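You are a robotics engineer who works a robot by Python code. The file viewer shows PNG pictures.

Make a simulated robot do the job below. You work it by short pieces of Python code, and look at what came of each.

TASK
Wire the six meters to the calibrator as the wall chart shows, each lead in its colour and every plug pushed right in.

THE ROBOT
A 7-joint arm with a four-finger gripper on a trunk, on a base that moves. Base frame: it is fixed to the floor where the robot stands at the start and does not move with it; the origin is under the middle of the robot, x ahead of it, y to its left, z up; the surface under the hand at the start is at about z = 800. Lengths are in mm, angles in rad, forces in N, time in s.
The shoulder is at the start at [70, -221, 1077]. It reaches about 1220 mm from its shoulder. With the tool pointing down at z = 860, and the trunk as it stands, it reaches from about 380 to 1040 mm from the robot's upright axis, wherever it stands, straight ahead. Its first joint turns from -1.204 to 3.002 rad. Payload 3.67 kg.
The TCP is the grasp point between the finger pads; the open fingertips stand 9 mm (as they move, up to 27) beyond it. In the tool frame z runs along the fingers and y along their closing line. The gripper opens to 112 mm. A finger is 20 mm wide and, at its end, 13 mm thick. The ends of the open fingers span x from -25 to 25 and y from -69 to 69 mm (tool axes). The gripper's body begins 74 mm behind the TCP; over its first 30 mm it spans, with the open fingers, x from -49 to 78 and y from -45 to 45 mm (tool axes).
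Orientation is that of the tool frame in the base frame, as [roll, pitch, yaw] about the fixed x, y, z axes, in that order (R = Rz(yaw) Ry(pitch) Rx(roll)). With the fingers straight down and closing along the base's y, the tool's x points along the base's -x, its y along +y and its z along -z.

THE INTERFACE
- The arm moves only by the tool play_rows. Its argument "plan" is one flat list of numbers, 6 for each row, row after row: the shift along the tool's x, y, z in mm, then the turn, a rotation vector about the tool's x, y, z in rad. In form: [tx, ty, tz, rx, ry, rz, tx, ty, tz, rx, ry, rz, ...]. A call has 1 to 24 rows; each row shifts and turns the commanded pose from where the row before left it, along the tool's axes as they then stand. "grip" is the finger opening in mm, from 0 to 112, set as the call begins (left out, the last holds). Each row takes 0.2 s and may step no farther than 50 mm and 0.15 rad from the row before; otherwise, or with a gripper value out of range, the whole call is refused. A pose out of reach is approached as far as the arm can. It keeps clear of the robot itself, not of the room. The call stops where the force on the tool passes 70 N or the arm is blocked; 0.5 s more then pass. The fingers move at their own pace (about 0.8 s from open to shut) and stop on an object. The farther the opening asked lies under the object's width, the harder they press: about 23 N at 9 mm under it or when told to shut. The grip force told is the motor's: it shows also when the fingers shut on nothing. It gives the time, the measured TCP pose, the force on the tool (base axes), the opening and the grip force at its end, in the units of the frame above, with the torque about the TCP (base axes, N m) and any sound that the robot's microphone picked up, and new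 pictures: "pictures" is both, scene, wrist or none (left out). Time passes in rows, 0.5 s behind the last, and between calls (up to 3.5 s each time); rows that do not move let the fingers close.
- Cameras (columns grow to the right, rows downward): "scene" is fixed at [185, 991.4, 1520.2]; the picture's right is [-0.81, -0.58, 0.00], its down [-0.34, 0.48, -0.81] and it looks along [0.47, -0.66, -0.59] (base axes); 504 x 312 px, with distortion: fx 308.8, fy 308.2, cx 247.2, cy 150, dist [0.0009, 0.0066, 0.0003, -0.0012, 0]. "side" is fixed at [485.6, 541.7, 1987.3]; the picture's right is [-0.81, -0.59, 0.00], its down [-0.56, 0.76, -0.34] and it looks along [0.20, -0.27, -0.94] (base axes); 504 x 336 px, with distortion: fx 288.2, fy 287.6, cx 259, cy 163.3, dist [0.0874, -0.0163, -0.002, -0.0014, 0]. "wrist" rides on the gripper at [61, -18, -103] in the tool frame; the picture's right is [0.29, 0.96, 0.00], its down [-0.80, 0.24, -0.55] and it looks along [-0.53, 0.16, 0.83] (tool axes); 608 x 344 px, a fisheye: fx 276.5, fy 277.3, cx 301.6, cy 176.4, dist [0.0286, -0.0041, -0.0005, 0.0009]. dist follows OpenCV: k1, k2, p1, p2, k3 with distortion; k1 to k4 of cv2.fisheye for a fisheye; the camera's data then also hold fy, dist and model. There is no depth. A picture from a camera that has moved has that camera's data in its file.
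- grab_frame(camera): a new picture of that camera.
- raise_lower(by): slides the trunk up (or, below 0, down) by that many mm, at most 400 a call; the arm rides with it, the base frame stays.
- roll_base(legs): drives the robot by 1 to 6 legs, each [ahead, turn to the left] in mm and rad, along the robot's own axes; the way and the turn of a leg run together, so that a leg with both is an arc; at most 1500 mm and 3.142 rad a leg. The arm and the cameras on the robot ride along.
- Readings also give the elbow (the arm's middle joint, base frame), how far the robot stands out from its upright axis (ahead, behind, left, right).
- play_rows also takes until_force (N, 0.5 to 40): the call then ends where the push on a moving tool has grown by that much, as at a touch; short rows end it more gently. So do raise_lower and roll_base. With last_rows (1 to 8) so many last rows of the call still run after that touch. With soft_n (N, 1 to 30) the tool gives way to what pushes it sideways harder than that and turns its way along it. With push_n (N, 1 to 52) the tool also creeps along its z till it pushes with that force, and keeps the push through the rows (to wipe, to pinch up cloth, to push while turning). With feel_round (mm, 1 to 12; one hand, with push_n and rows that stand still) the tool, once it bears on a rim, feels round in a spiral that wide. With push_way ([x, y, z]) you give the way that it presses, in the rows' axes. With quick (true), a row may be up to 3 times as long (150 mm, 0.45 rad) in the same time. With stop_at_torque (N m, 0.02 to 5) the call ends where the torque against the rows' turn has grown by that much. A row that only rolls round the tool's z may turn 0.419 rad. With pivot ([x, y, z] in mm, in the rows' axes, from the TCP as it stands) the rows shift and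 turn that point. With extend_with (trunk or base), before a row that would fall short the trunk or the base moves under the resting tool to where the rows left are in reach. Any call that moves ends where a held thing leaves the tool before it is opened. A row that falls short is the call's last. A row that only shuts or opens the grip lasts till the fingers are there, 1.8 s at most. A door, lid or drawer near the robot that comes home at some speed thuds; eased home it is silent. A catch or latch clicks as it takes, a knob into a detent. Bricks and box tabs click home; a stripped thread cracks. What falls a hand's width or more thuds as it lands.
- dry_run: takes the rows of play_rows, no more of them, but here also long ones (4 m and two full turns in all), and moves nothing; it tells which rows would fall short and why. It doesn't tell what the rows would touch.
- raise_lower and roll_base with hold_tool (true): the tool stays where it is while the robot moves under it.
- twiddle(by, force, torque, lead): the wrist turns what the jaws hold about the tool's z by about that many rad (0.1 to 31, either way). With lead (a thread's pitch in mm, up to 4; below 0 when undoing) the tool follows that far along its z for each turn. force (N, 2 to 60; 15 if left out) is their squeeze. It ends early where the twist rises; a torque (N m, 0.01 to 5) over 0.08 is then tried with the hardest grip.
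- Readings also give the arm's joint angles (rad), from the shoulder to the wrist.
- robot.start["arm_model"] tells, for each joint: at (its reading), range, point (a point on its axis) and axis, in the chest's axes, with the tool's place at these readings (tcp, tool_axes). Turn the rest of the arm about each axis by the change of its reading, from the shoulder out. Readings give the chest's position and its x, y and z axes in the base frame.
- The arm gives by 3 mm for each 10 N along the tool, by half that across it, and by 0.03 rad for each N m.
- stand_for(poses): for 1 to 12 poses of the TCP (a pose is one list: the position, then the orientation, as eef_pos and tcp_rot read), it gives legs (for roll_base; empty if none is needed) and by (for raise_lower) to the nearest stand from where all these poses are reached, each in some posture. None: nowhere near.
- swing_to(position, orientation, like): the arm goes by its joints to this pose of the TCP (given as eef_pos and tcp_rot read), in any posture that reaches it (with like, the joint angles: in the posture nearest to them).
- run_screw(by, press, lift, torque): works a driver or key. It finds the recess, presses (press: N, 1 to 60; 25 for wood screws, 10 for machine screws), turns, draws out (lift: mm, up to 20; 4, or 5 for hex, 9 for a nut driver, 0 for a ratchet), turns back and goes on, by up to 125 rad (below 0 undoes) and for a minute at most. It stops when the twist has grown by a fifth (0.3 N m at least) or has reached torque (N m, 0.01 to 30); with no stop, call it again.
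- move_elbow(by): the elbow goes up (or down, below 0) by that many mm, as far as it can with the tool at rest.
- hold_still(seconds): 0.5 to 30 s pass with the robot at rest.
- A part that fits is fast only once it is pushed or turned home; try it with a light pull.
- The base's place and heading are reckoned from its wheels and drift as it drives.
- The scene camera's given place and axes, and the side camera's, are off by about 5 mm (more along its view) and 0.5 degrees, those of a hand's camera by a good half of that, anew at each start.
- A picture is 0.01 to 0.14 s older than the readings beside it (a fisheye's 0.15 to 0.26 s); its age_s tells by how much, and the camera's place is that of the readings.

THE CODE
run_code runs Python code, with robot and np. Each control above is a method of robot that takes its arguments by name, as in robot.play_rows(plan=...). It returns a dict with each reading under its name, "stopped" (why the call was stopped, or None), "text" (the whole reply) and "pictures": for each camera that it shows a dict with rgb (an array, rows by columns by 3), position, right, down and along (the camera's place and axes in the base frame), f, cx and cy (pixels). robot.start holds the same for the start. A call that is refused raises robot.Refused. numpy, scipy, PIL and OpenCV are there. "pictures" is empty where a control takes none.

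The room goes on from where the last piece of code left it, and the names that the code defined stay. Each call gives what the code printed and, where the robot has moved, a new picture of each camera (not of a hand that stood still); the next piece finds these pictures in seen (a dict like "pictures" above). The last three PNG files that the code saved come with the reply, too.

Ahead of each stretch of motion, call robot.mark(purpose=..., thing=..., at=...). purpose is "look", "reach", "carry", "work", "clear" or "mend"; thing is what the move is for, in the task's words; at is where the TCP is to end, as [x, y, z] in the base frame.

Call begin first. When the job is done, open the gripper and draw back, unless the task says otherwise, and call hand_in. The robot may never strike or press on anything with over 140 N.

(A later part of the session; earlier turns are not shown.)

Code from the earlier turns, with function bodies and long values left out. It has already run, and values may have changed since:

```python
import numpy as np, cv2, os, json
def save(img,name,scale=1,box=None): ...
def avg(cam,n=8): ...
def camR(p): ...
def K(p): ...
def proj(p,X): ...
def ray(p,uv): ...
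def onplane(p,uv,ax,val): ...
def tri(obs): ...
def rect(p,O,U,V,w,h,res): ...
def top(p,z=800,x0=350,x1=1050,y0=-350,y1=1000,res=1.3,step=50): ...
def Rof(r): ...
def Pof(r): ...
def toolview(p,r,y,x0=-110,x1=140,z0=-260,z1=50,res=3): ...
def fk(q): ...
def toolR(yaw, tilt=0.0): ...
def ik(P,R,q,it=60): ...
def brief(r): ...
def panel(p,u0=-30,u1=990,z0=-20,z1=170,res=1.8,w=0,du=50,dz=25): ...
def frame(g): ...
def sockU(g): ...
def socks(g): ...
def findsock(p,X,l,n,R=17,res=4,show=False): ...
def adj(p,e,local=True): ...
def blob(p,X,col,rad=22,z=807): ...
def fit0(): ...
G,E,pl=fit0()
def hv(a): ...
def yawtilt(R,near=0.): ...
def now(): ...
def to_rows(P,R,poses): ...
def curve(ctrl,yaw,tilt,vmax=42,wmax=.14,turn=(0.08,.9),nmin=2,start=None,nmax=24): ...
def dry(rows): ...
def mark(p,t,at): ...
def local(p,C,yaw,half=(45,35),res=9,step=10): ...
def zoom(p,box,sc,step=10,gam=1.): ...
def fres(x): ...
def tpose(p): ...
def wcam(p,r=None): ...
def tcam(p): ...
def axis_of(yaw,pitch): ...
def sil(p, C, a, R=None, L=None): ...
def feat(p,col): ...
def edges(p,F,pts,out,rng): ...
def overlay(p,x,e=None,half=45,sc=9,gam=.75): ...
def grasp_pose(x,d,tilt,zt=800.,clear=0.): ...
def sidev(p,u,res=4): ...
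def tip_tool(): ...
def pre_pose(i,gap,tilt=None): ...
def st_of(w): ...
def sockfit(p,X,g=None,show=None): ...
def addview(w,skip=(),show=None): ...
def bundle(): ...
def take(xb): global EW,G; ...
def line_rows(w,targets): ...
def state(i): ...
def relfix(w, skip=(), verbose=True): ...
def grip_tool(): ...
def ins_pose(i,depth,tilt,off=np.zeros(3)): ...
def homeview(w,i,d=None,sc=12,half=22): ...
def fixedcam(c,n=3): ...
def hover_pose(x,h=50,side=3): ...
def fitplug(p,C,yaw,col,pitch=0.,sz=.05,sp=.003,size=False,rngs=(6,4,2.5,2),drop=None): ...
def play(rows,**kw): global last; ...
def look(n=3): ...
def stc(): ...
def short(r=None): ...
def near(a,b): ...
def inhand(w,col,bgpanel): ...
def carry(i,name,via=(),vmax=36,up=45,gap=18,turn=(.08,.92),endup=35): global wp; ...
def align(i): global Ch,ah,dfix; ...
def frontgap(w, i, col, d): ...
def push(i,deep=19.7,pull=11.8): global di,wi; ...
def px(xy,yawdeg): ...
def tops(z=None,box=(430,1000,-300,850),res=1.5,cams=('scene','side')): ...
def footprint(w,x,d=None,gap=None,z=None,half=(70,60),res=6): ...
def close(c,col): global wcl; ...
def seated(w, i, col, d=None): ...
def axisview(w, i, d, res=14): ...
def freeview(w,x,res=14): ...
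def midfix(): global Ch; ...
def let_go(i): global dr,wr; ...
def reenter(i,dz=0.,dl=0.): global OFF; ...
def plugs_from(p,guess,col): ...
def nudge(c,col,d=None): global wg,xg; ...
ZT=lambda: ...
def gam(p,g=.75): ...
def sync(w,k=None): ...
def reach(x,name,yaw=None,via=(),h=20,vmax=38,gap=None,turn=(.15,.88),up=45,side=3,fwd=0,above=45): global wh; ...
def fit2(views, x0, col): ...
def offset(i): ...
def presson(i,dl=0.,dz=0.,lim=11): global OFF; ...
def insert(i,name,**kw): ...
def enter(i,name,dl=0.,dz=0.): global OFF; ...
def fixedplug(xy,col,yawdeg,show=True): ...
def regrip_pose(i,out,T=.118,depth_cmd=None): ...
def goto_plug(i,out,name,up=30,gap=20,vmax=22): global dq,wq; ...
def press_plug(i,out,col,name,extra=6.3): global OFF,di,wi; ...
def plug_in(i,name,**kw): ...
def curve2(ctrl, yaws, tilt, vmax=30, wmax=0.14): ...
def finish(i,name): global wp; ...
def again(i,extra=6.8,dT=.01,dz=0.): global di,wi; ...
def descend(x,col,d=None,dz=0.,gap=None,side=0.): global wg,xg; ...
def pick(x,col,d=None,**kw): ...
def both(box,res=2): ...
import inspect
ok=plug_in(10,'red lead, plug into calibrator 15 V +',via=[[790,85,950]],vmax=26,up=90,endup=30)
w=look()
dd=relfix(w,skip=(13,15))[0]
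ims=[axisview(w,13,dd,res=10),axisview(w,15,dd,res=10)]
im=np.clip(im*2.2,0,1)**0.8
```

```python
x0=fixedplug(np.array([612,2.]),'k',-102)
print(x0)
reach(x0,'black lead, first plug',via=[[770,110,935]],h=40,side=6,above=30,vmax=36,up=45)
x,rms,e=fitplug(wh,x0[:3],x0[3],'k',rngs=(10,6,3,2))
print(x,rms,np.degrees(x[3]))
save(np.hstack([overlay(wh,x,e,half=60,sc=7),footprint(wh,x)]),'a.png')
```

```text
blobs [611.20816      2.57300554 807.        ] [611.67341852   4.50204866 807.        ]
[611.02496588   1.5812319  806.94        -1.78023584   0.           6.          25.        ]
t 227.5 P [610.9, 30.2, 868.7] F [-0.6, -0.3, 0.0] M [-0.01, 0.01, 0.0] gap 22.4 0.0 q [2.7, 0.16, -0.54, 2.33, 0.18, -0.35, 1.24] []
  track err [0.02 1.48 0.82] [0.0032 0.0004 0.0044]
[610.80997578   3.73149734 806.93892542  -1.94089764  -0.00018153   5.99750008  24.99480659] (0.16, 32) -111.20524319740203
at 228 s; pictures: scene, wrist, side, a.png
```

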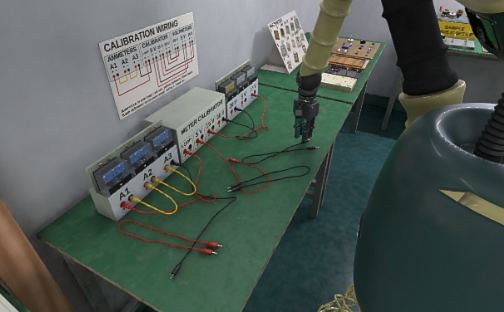

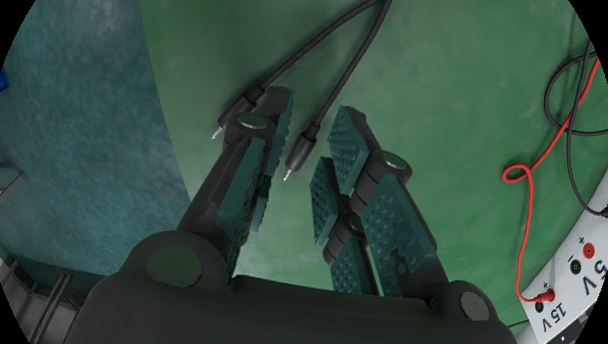

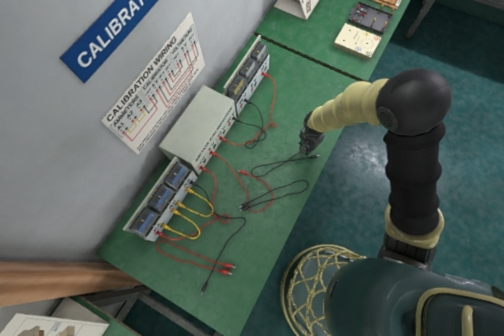

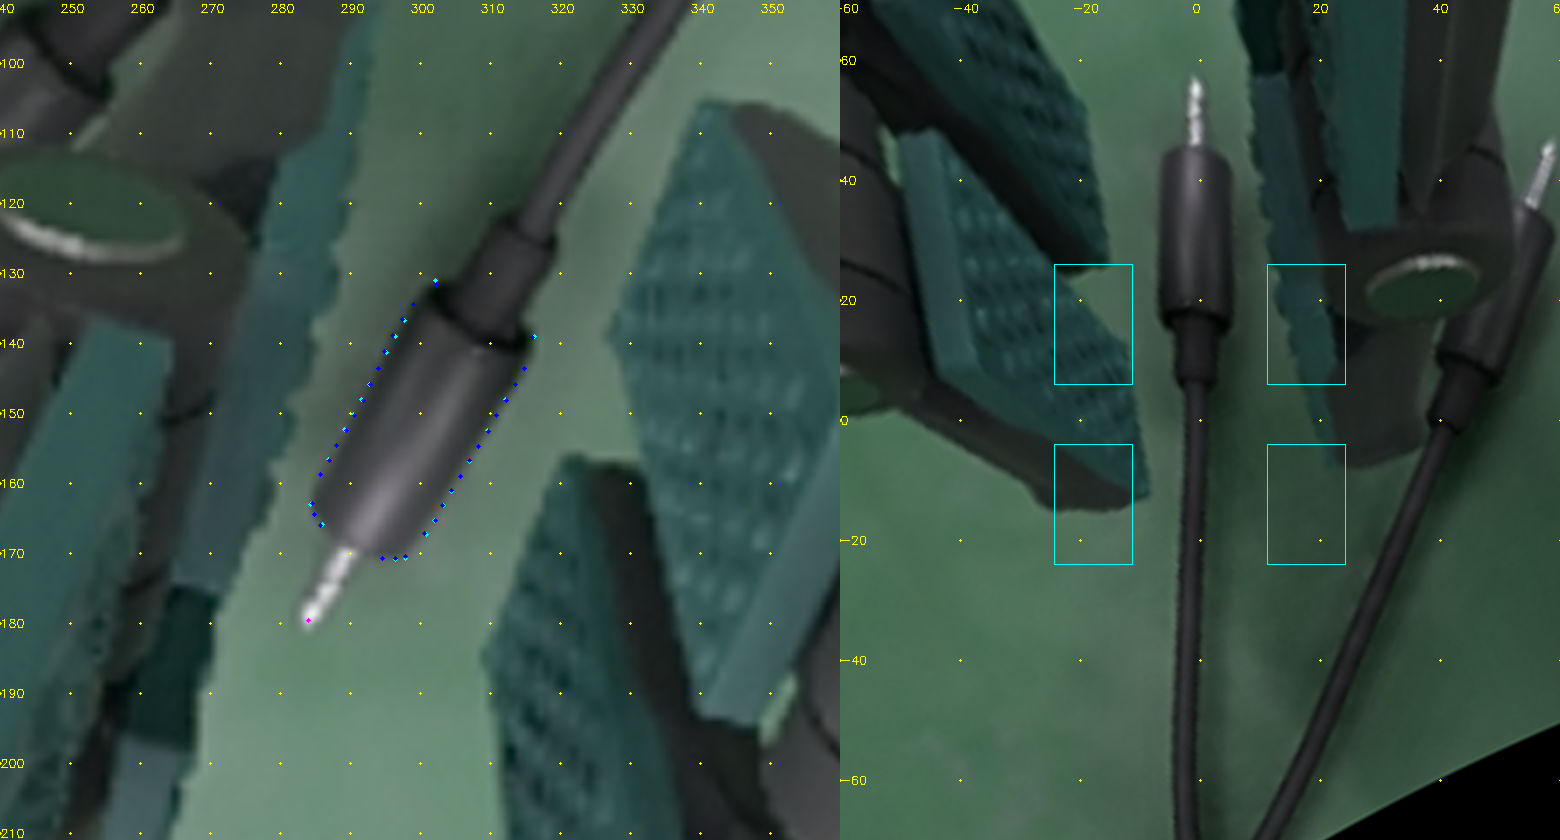

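```python
ok=pick(x,'k')
print(ok)
```

```text
t 228.8 P [620.7, 28.6, 827.5] F [-0.2, -0.5, 1.2] M [0.01, 0.03, 0.02] gap 22.4 0.1 q [2.6, 0.18, -0.52, 2.3, 0.27, -0.29, 1.33] []
  plug in tool [-25.29   0.59  22.18] (0.21, 24) dyaw -0.004 z 827.93 aim 828.21
t 229.4 P [620.8, 27.9, 826.6] F [-0.1, 0.0, 1.7] M [-0.02, 0.01, 0.03] gap 12.4 23.1 q [2.6, 0.18, -0.52, 2.3, 0.27, -0.29, 1.33] []
  held [-25.58   0.    21.49] 0.045 zoff -1.14 fz 2.98 by picture [-25.5   -0.76  21.49] [-0.999 -0.003  0.045]
True
at 230 s; pictures: scene, wrist, side
```

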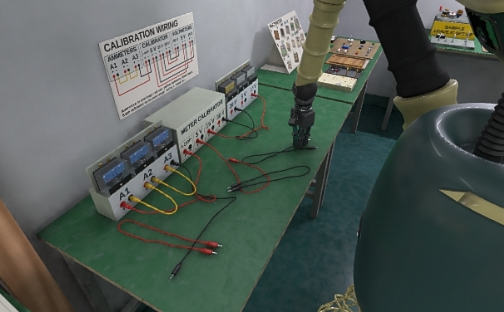

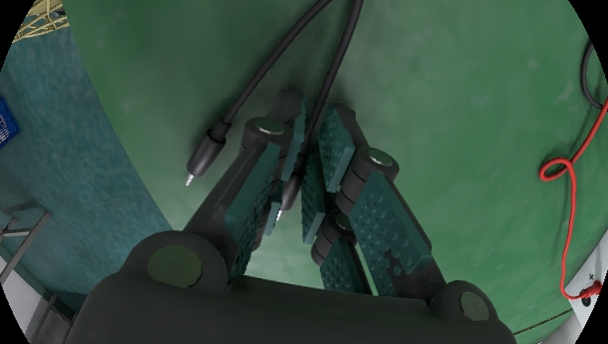

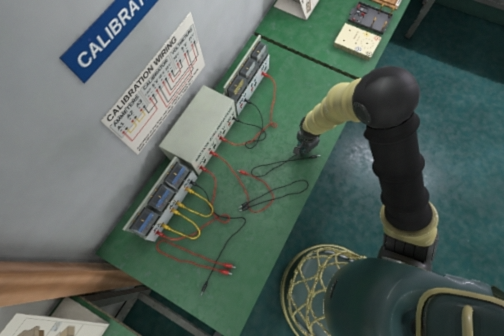

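```python
ok=plug_in(19,'black lead, plug into meter 15 V -',via=[[740,-150,930]],vmax=28,up=70,endup=30)
print(ok)
def topv(r,name='b.png'):
    im=both(r); s=min(1,1700/im.shape[1])
    save(cv2.resize(im,None,fx=s,fy=s,interpolation=cv2.INTER_AREA),name)
topv((500,1000,-260,340))
```

```text
t 234.8 P [922.1, -210.3, 861.3] F [0.0, 0.9, -0.7] M [0.0, 0.01, 0.0] gap 12.4 22.8 q [2.43, 0.8, -0.13, 1.29, -0.56, -0.95, -0.3] []
  seen ['V30+', 'V30-', 'V15-'] shift n/l/z [-0.18 -1.65  1.32] res px 0.11
  in hand [-25.49  -1.18  21.49] [-0.999  0.     0.045] was [-25.58   0.    21.49]
  track err [-1.27 -1.84 -0.28] [-0.0012  0.0016 -0.0075]
t 236.6 P [941.9, -208.3, 861.5] F [-1.9, 1.9, 1.0] M [0.06, 0.05, 0.1] gap 12.4 22.6 q [2.37, 0.79, -0.09, 1.23, -0.54, -0.97, -0.32] []
  seen ['V30+', 'V30-', 'V5+'] shift n/l/z [-0.22 -1.42  0.33] res px 0.11
  tip in/right/up [ 1.27 -0.59  1.03] F [-1.7 -2.1  1. ]
t 238.6 P [953.5, -206.2, 860.9] F [0.8, -0.6, -2.8] M [-0.01, 0.12, -0.02] gap 12.4 22.5 q [2.39, 0.82, -0.08, 1.25, -0.56, -0.9, -0.3] ['heard: snap']
  seen ['V30-', 'V5+', 'V5-'] shift n/l/z [-1.72 -0.33 -0.47] res px 0.25
  T 0.124 tip in/right/up [12.32 -0.15  2.48] F [ 0.7  0.7 -2.8] Ml -0.12 shoulder gap (np.float64(0.87), np.float64(9.3), np.float64(4.4), 21)
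True
at 239 s; pictures: scene, wrist, side, a.png, b.png
```

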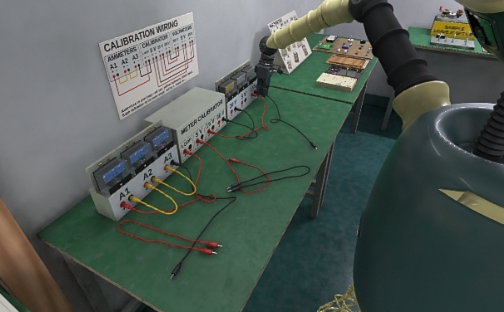

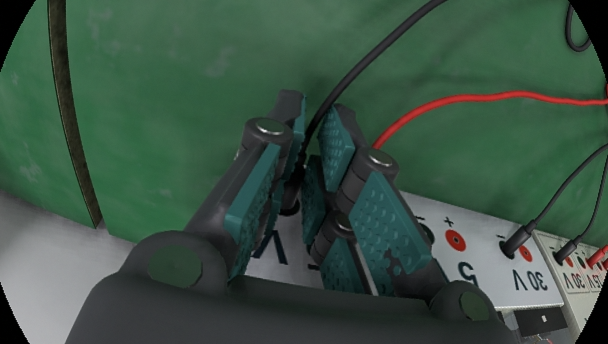

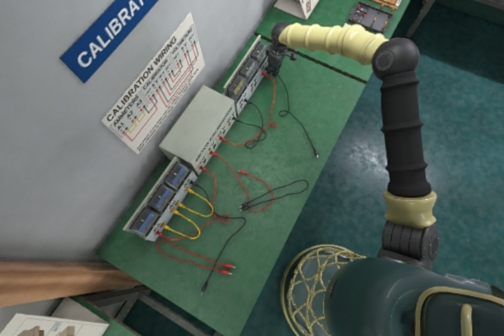

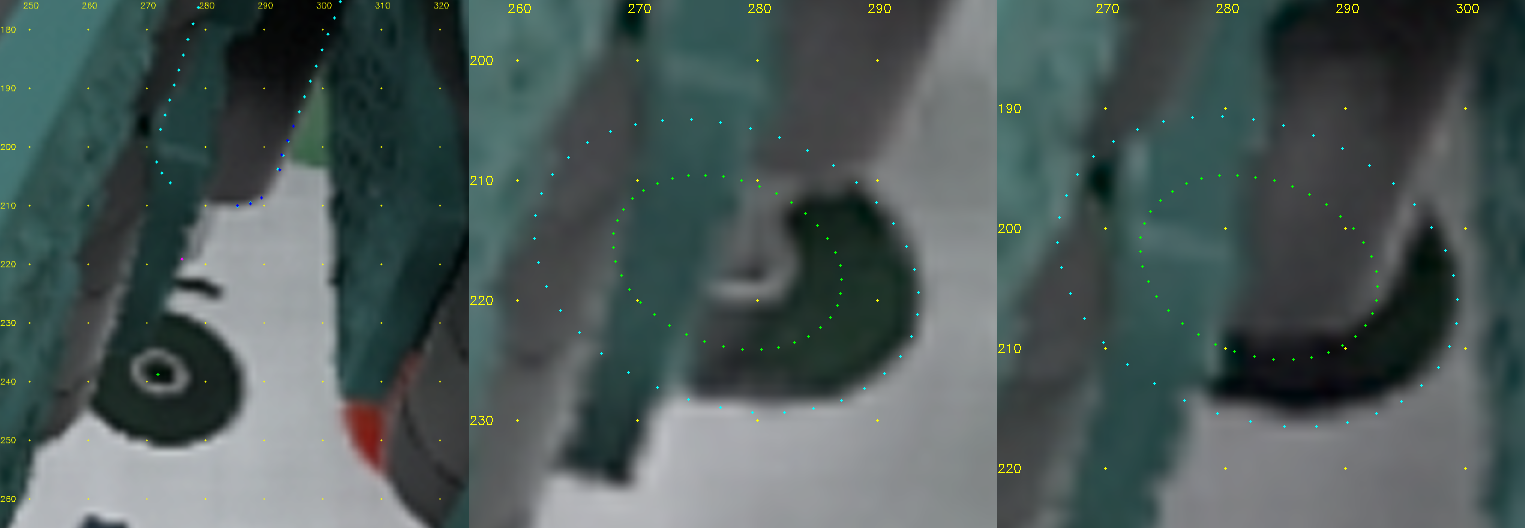

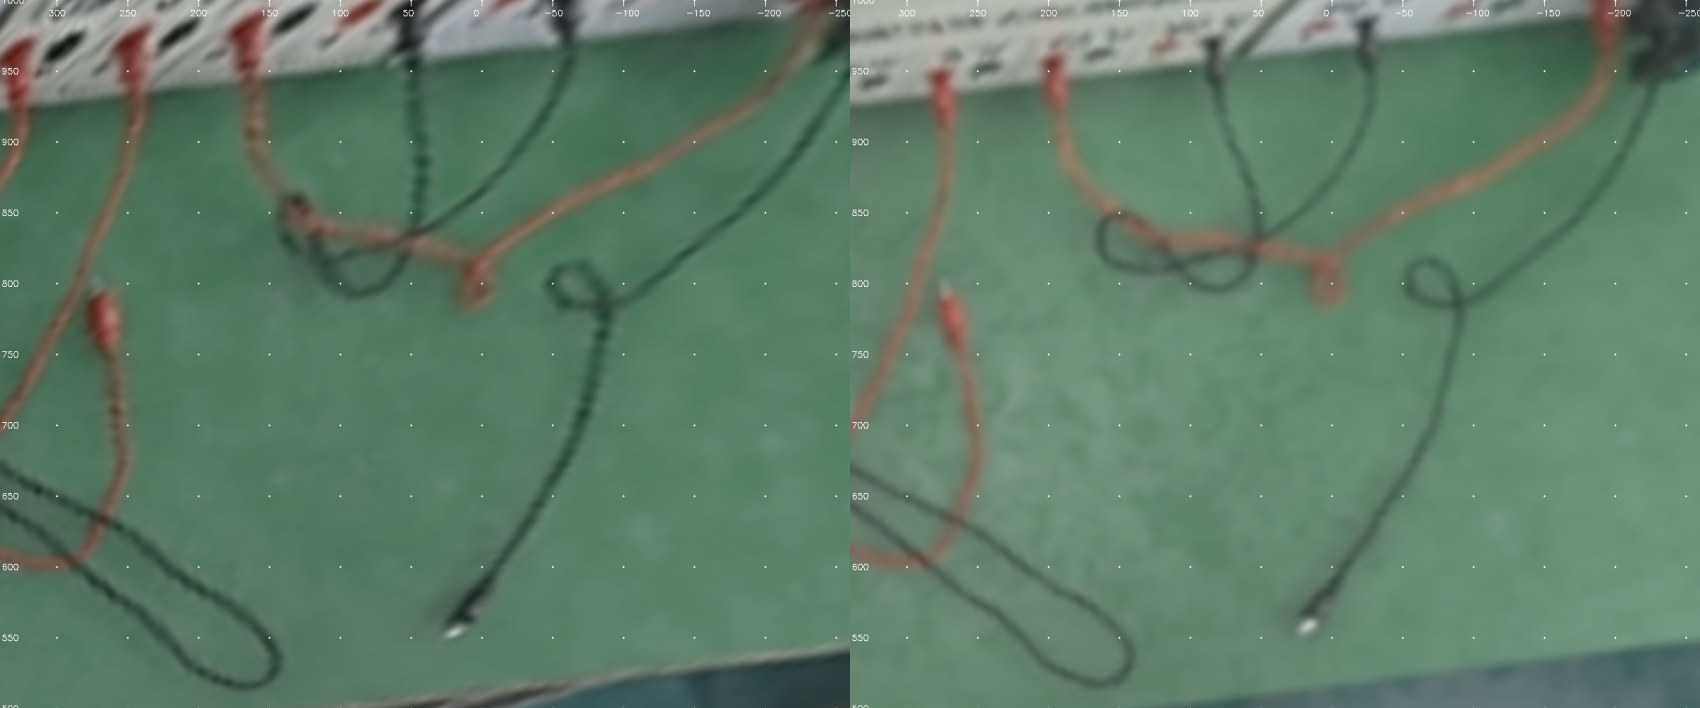

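```python
w=look()
for sk in [(19,17),(19,17,16),(19,15,17)]:
    dd=relfix(w,skip=sk)[0]
    print(frontgap(w,19,'k',dd))
dd=relfix(w,skip=(19,17))[0]
save(axisview(w,19,dd),'a.png')
```

```text
seen ['V30-', 'V5+'] shift n/l/z [-1.87 -0.12 -0.4 ] res px 0.18
(np.float64(0.87), np.float64(9.2), np.float64(4.3), 19)
  seen ['V30-'] shift n/l/z [-1.96  0.04 -0.41] res px 0.1
(np.float64(0.98), np.float64(9.1), np.float64(4.1), 19)
  seen ['V5+'] shift n/l/z [-1.86 -0.09 -0.29] res px 0.07
(np.float64(0.87), np.float64(9.3), np.float64(4.4), 20)
  seen ['V30-', 'V5+'] shift n/l/z [-1.87 -0.12 -0.4 ] res px 0.18
V15- view from normal 44.7 e1 l/z [0.17 0.99] e2 l/z [ 0.99 -0.17] dist 162
at 239 s; pictures: a.png
```

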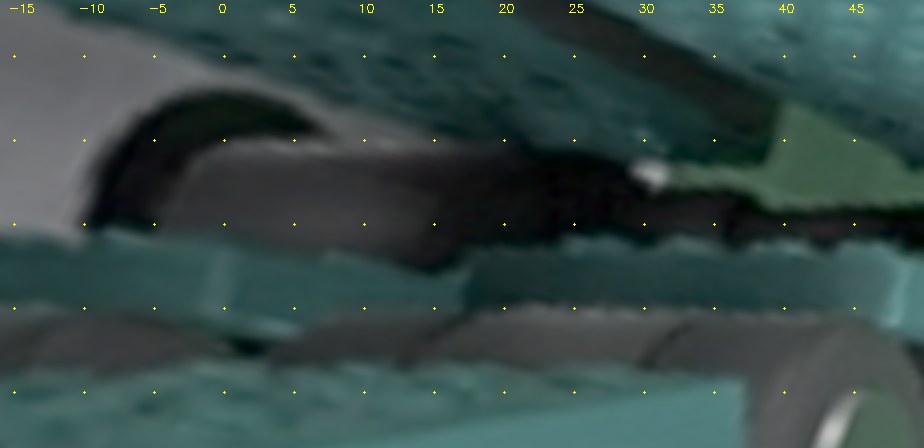

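```python
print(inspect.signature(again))
r=again(19)
print(r)
```

```text
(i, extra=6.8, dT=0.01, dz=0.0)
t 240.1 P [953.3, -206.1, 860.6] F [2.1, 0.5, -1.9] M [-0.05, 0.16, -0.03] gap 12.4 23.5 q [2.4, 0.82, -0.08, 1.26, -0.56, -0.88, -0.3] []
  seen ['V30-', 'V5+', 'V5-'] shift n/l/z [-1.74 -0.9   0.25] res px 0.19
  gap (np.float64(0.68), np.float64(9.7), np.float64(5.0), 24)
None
at 240 s; pictures: scene, wrist, side
```

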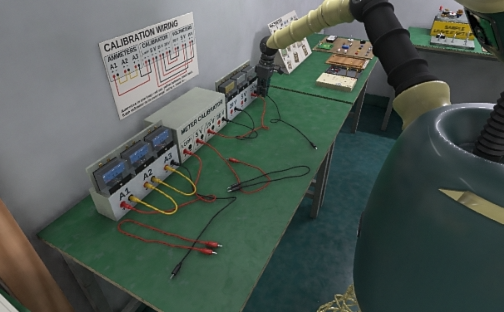

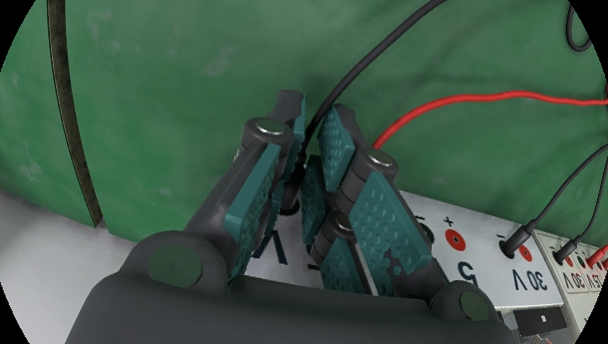

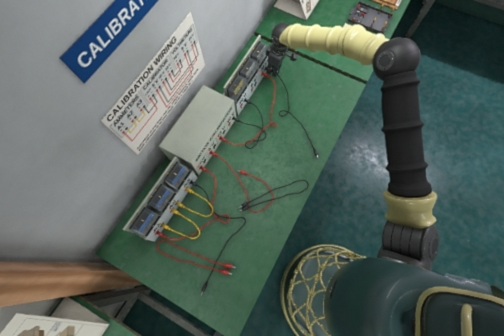

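```python
im=let_go(19)
save(im,'b.png')
topv((510,660,-70,90),'a.png')
x0=fixedplug(np.array([571,9.]),'k',146)
print(x0)
import dis
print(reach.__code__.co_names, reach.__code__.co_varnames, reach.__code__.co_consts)
```

```text
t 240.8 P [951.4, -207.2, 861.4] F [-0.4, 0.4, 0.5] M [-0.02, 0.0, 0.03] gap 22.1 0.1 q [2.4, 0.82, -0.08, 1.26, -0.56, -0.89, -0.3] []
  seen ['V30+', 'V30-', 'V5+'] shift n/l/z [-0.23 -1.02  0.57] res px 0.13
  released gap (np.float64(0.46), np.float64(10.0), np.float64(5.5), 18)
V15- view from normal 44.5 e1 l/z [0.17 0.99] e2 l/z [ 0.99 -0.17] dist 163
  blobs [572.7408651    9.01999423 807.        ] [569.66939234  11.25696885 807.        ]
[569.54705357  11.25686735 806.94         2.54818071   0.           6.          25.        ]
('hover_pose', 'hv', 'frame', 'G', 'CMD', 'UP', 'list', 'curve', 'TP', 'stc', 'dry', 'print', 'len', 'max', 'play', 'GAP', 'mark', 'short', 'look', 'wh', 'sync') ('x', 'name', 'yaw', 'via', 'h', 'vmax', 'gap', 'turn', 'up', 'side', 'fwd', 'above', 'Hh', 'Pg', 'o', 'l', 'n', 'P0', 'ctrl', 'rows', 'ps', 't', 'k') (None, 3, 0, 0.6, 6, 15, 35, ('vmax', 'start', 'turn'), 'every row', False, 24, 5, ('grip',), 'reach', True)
at 241 s; pictures: scene, wrist, side, b.png, a.png
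```

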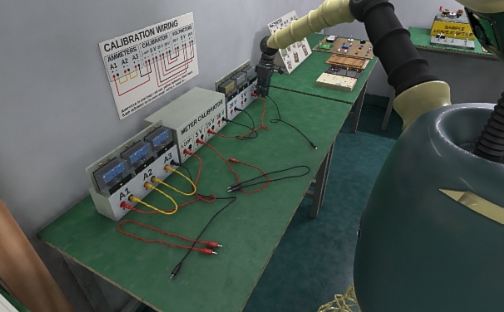

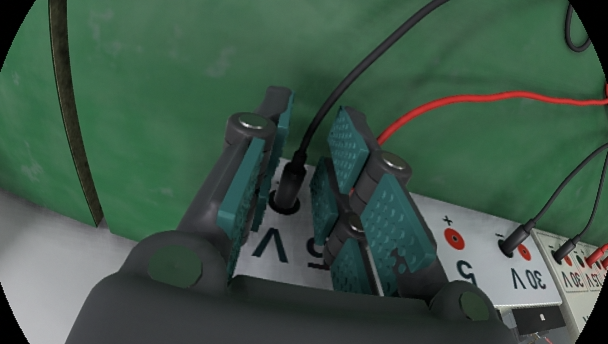

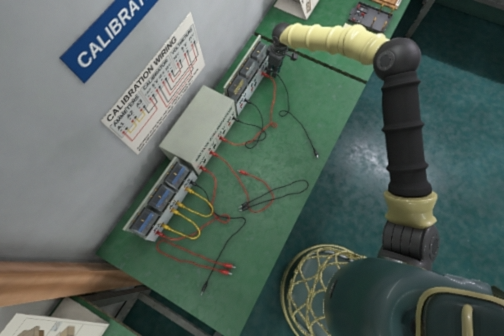

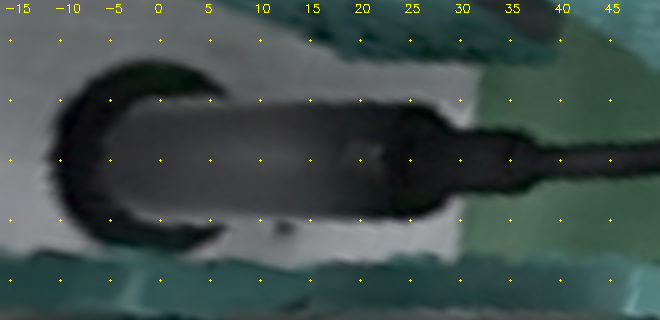

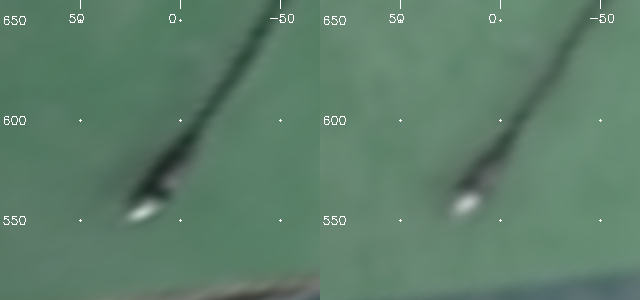

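```python
x0=fixedplug(np.array([571,9.]),'k',143)
r=reach(x0,'black lead, other plug',yaw=np.radians(143),via=[[770,-110,935]],h=40,side=6,above=30,vmax=36,up=45)
print(r)
if r is not False:
    x,rms,e=fitplug(wh,x0[:3],x0[3],'k',rngs=(10,6,3,2))
    print(x,rms,np.degrees(x[3]))
    save(np.hstack([overlay(wh,x,e,half=60,sc=7),footprint(wh,x)]),'a.png')
```

```text
blobs [572.69043657   9.3409587  807.        ] [570.1612625   11.12543485 807.        ]
t 247.5 P [596.5, -3.8, 867.5] F [-0.1, 0.6, -0.4] M [0.03, 0.02, -0.02] gap 22.1 0.1 q [2.92, 0.52, -0.5, 2.31, -0.68, -0.51, -2.33] []
  track err [ 0.73 -3.19 -0.89] [ 0.0015  0.0005 -0.    ]
True
[573.85644542   8.37794722 806.9387979    2.53794248  -0.00016247   5.83114219  24.99590982] (0.17, 32) 145.41339298828083
at 247 s; pictures: scene, wrist, side, a.png
```

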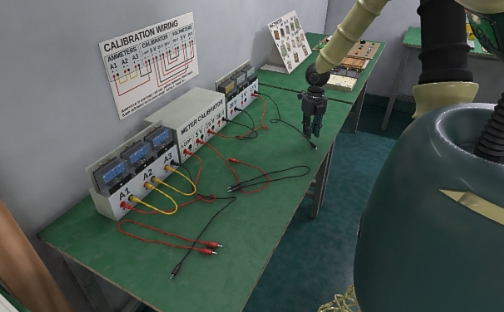

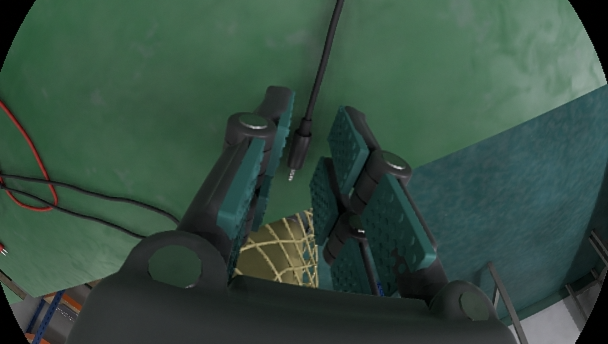

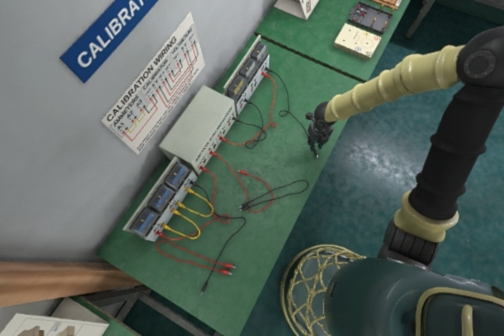

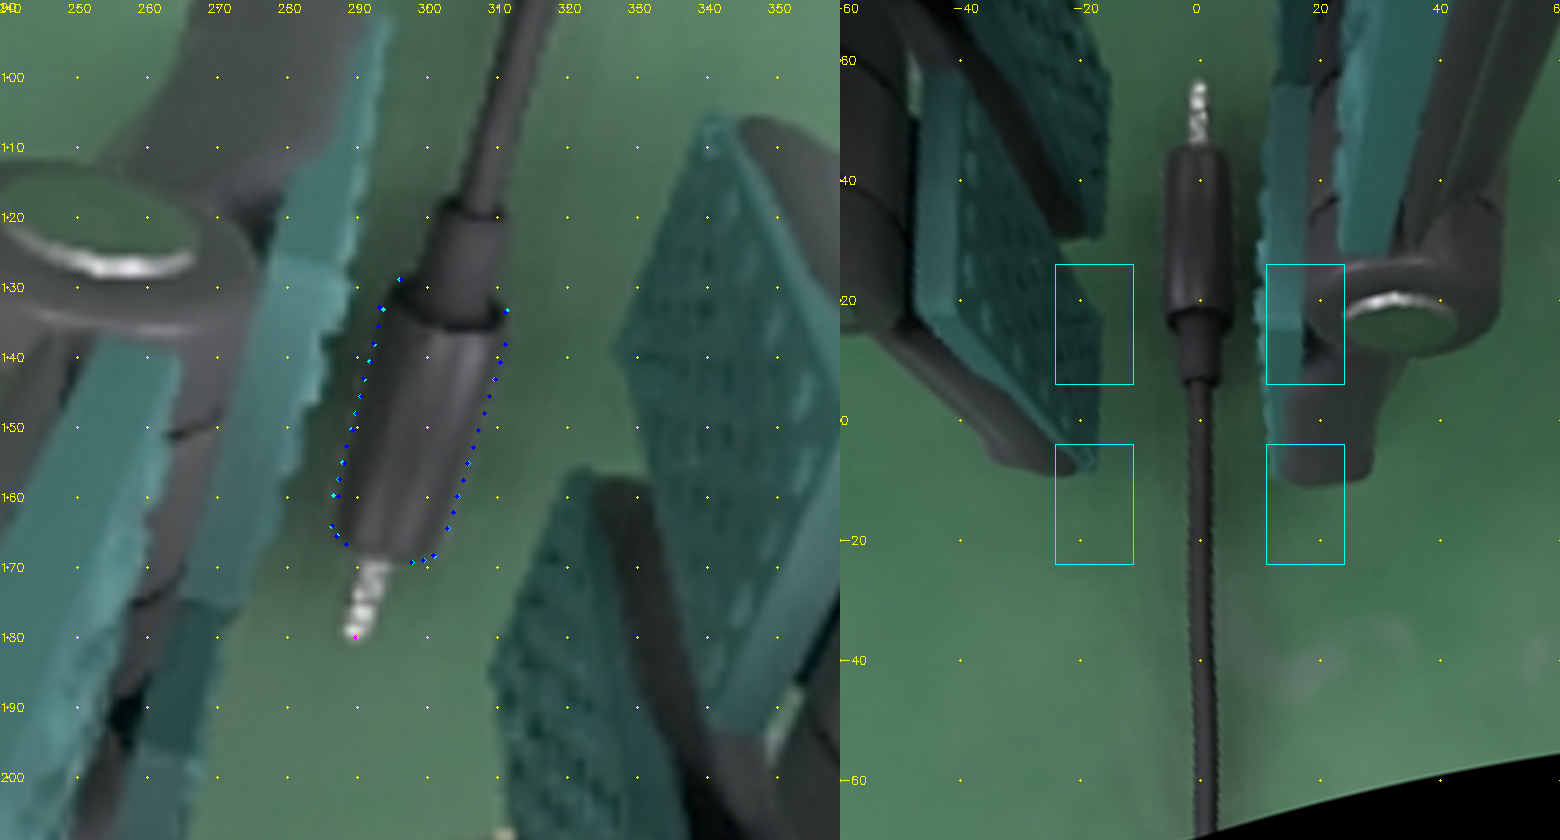

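```python
ok=pick(x,'k')
print(ok)
print(pre_pose(11,12))
```

```text
t 248.7 P [594.2, -7.5, 827.8] F [-0.4, -1.1, 2.1] M [-0.08, -0.04, -0.03] gap 22.3 0.2 q [2.83, 0.55, -0.5, 2.3, -0.74, -0.43, -2.34] []
  plug in tool [-24.62  -1.05  21.8 ] (0.22, 31) dyaw 0.007 z 827.62 aim 828.21
t 249.2 P [594.3, -7.7, 827.6] F [0.8, -0.5, 1.1] M [0.01, 0.02, -0.02] gap 12.6 23.4 q [2.83, 0.55, -0.5, 2.3, -0.74, -0.43, -2.34] []
  held [-24.63   0.    21.92] 0.045 zoff -0.68 fz 1.37 by picture [-25.75  -0.78  21.97] [-0.999 -0.001  0.045]
True
(array([883.50034573, 167.85255128, 862.11709854]), array([[-0.99157372, -0.12160527,  0.04465111],
       [-0.12148216,  0.99257854,  0.00547041],
       [-0.04498497,  0.        , -0.99898766]]))
at 249 s; pictures: scene, wrist, side
```

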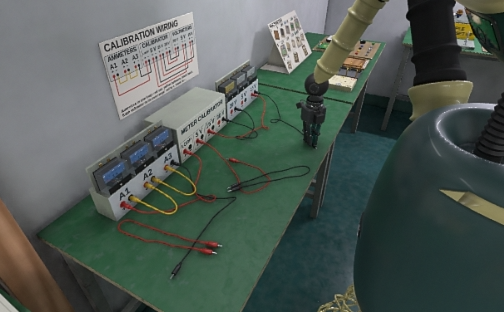

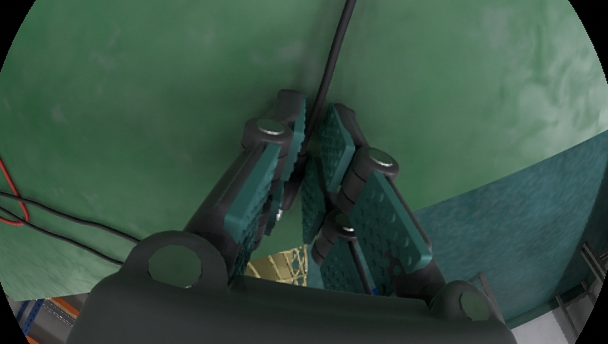

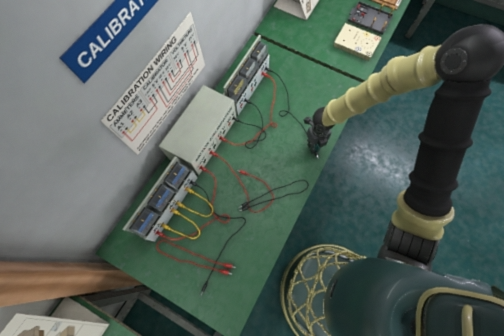

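```python
ok=plug_in(11,'black lead, plug into calibrator 15 V -',via=[[690,100,945],[830,158,945]],vmax=28,up=70,endup=40)
print(ok)
```

```text
t 254.3 P [875.7, 167.6, 862.0] F [0.1, -0.2, 0.6] M [0.04, -0.03, 0.0] gap 12.6 22.7 q [2.38, -0.07, -0.38, 1.78, 0.52, -0.66, -0.59] []
  seen ['L+', 'L-', 'C15-', 'C30-', 'V30+', 'V30-'] shift n/l/z [ 0.42 -1.48  0.46] res px 0.24
  in hand [-25.92  -1.05  21.98] [-0.999 -0.002  0.045] was [-24.63   0.    21.92]
  track err [-2.5   0.01 -1.17] [-0.0053 -0.0028 -0.0008]
t 256.1 P [896.6, 168.9, 862.5] F [-4.5, 0.6, 1.7] M [0.01, 0.04, 0.05] gap 12.6 22.4 q [2.35, -0.06, -0.38, 1.72, 0.51, -0.71, -0.57] []
  seen ['A3-', 'L+', 'L-', 'C30+', 'C30-', 'V30+', 'V30-'] shift n/l/z [-0.5  -0.01  0.73] res px 0.32
  tip in/right/up [ 2.12 -0.11  1.72] F [-4.4 -1.1  1.7]
t 258.2 P [907.1, 170.3, 861.5] F [7.4, -1.7, -0.9] M [-0.02, -0.07, -0.06] gap 12.6 22.4 q [2.37, -0.03, -0.35, 1.75, 0.53, -0.59, -0.6] ['heard: snap']
  seen ['A3-', 'L+', 'L-', 'C5+', 'C30+', 'C30-', 'V30+', 'V30-'] shift n/l/z [-0.32 -0.84 -0.03] res px 0.46
  T 0.139 tip in/right/up [14.43 -0.56  3.7 ] F [ 7.1  2.6 -0.9] Ml 0.067 shoulder gap (np.float64(0.05), np.float64(10.3), np.float64(6.2), 18)
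True
at 258 s; pictures: scene, wrist, side, a.png
```

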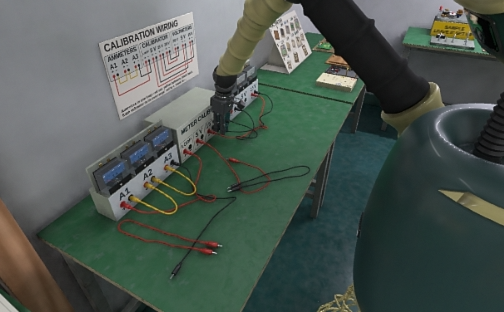

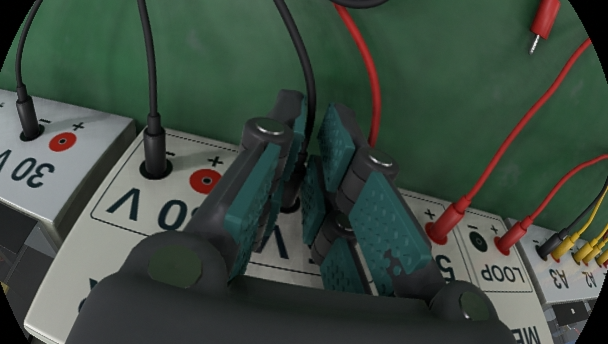

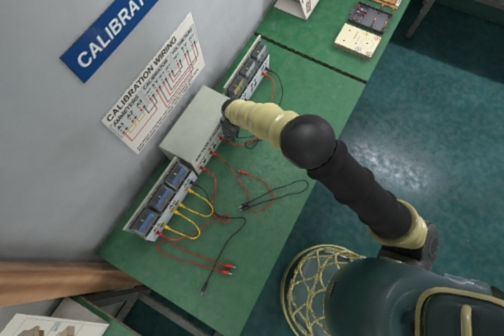

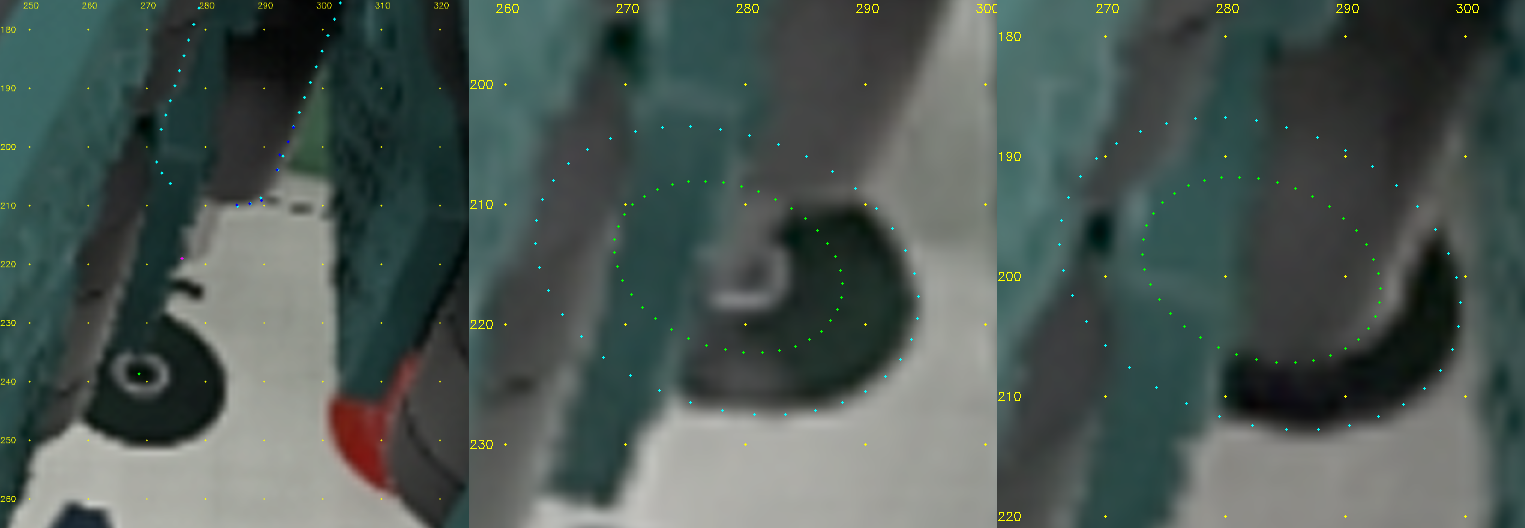

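```python
im=let_go(11)
save(im,'c.png')
topv((480,960,100,560),'a.png')
im=wh['rgb'][90:270,0:200].astype(np.float32)/255
im=np.clip(im*1.8,0,1)**0.8
save(cv2.resize((im*255).astype(np.uint8),None,fx=5,fy=5,interpolation=cv2.INTER_CUBIC),'b.png')
```

```text
t 259.3 P [905.9, 170.4, 861.0] F [0.0, 0.9, 0.2] M [-0.04, -0.02, 0.01] gap 21.8 0.0 q [2.37, -0.03, -0.35, 1.75, 0.53, -0.59, -0.6] []
  seen ['A3-', 'L+', 'L-', 'C5+', 'C30+', 'C30-', 'V30+', 'V30-'] shift n/l/z [-0.16  0.67  0.9 ] res px 0.33
  released gap (np.float64(0.36), np.float64(10.2), np.float64(5.8), 22)
C15- view from normal 44.4 e1 l/z [0.18 0.98] e2 l/z [ 0.98 -0.18] dist 162
at 259 s; pictures: scene, wrist, side, c.png, a.png, b.png
```

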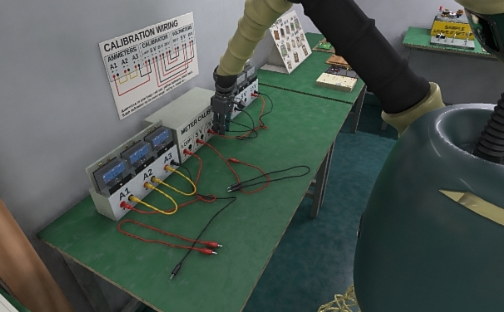

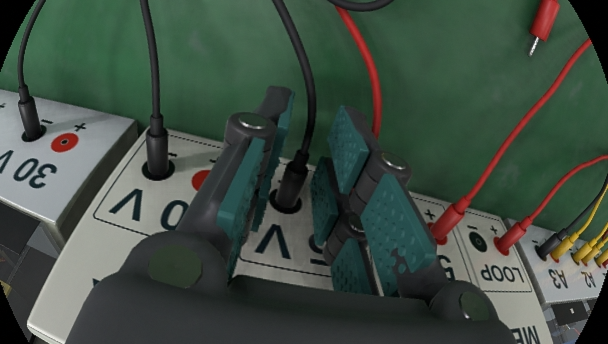

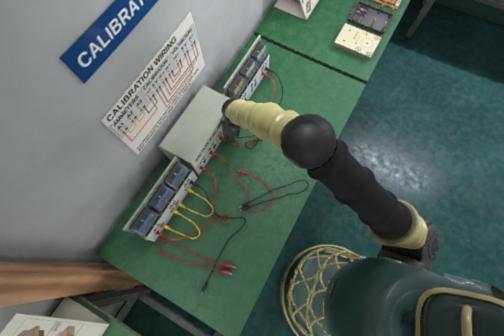

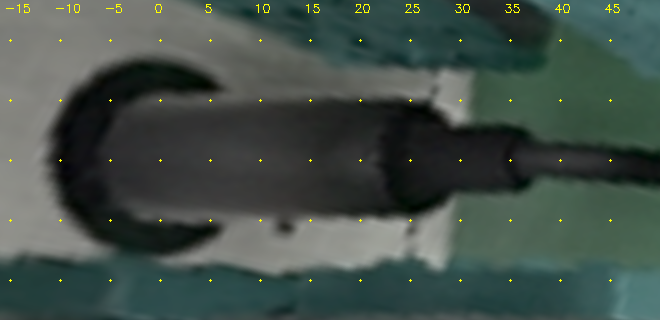

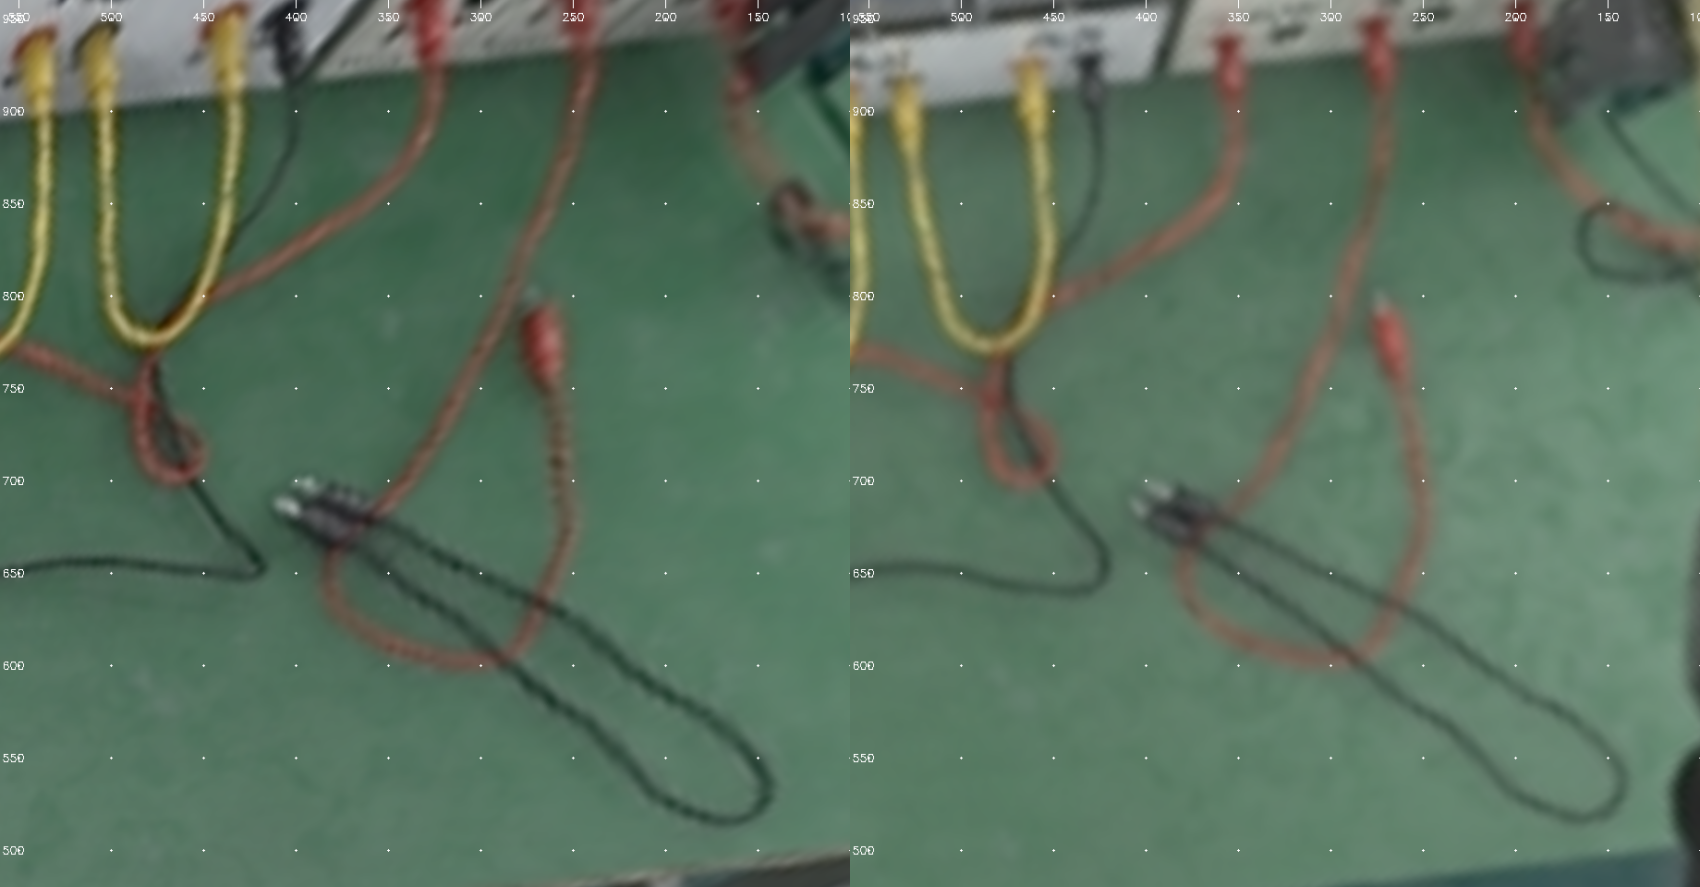

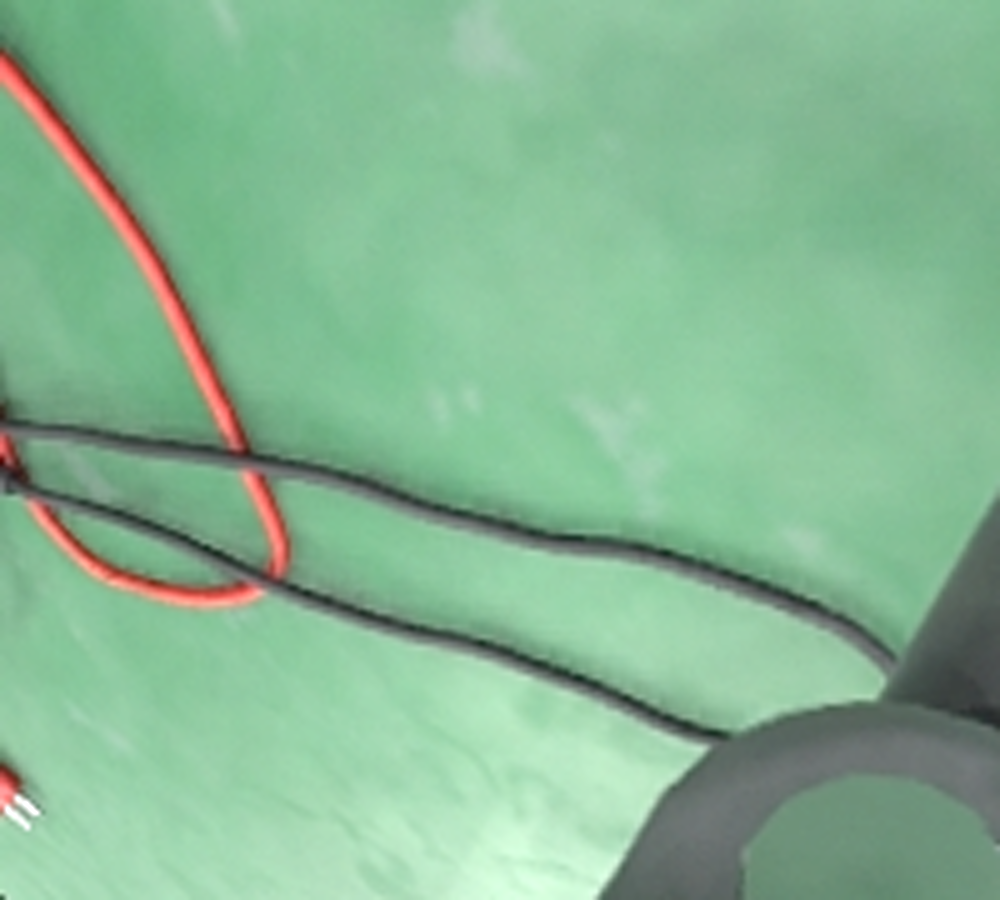

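```python
x0=fixedplug(np.array([777,267.]),'r',12)
r=reach(x0,'red lead, other plug',via=[[830,215,925]],h=40,side=6,above=30,vmax=30,up=45)
print(r)
if r is not False:
    x,rms,e=fitplug(wh,x0[:3],x0[3],'r',rngs=(10,6,3,2))
    print(x,rms,np.degrees(x[3]))
    save(np.hstack([overlay(wh,x,e,half=60,sc=7),footprint(wh,x)]),'a.png')
```

```text
blobs [773.20869249 266.86626801 807.        ] [775.06313049 267.47166651 807.        ]
t 261.7 P [749.5, 255.5, 867.2] F [-0.3, -0.3, -1.5] M [-0.02, 0.01, -0.01] gap 21.8 0.0 q [2.55, -0.16, -0.22, 2.1, 0.56, -0.51, -0.62] []
  track err [-1.01 -0.34 -0.44] [ 0.0044 -0.0007  0.0046]
True
[773.46684109 267.21642824 806.93820157   0.24738179  -0.00014225   5.94435059  24.99698149] (0.25, 32) 14.173932234972161
at 262 s; pictures: scene, wrist, side, a.png
```

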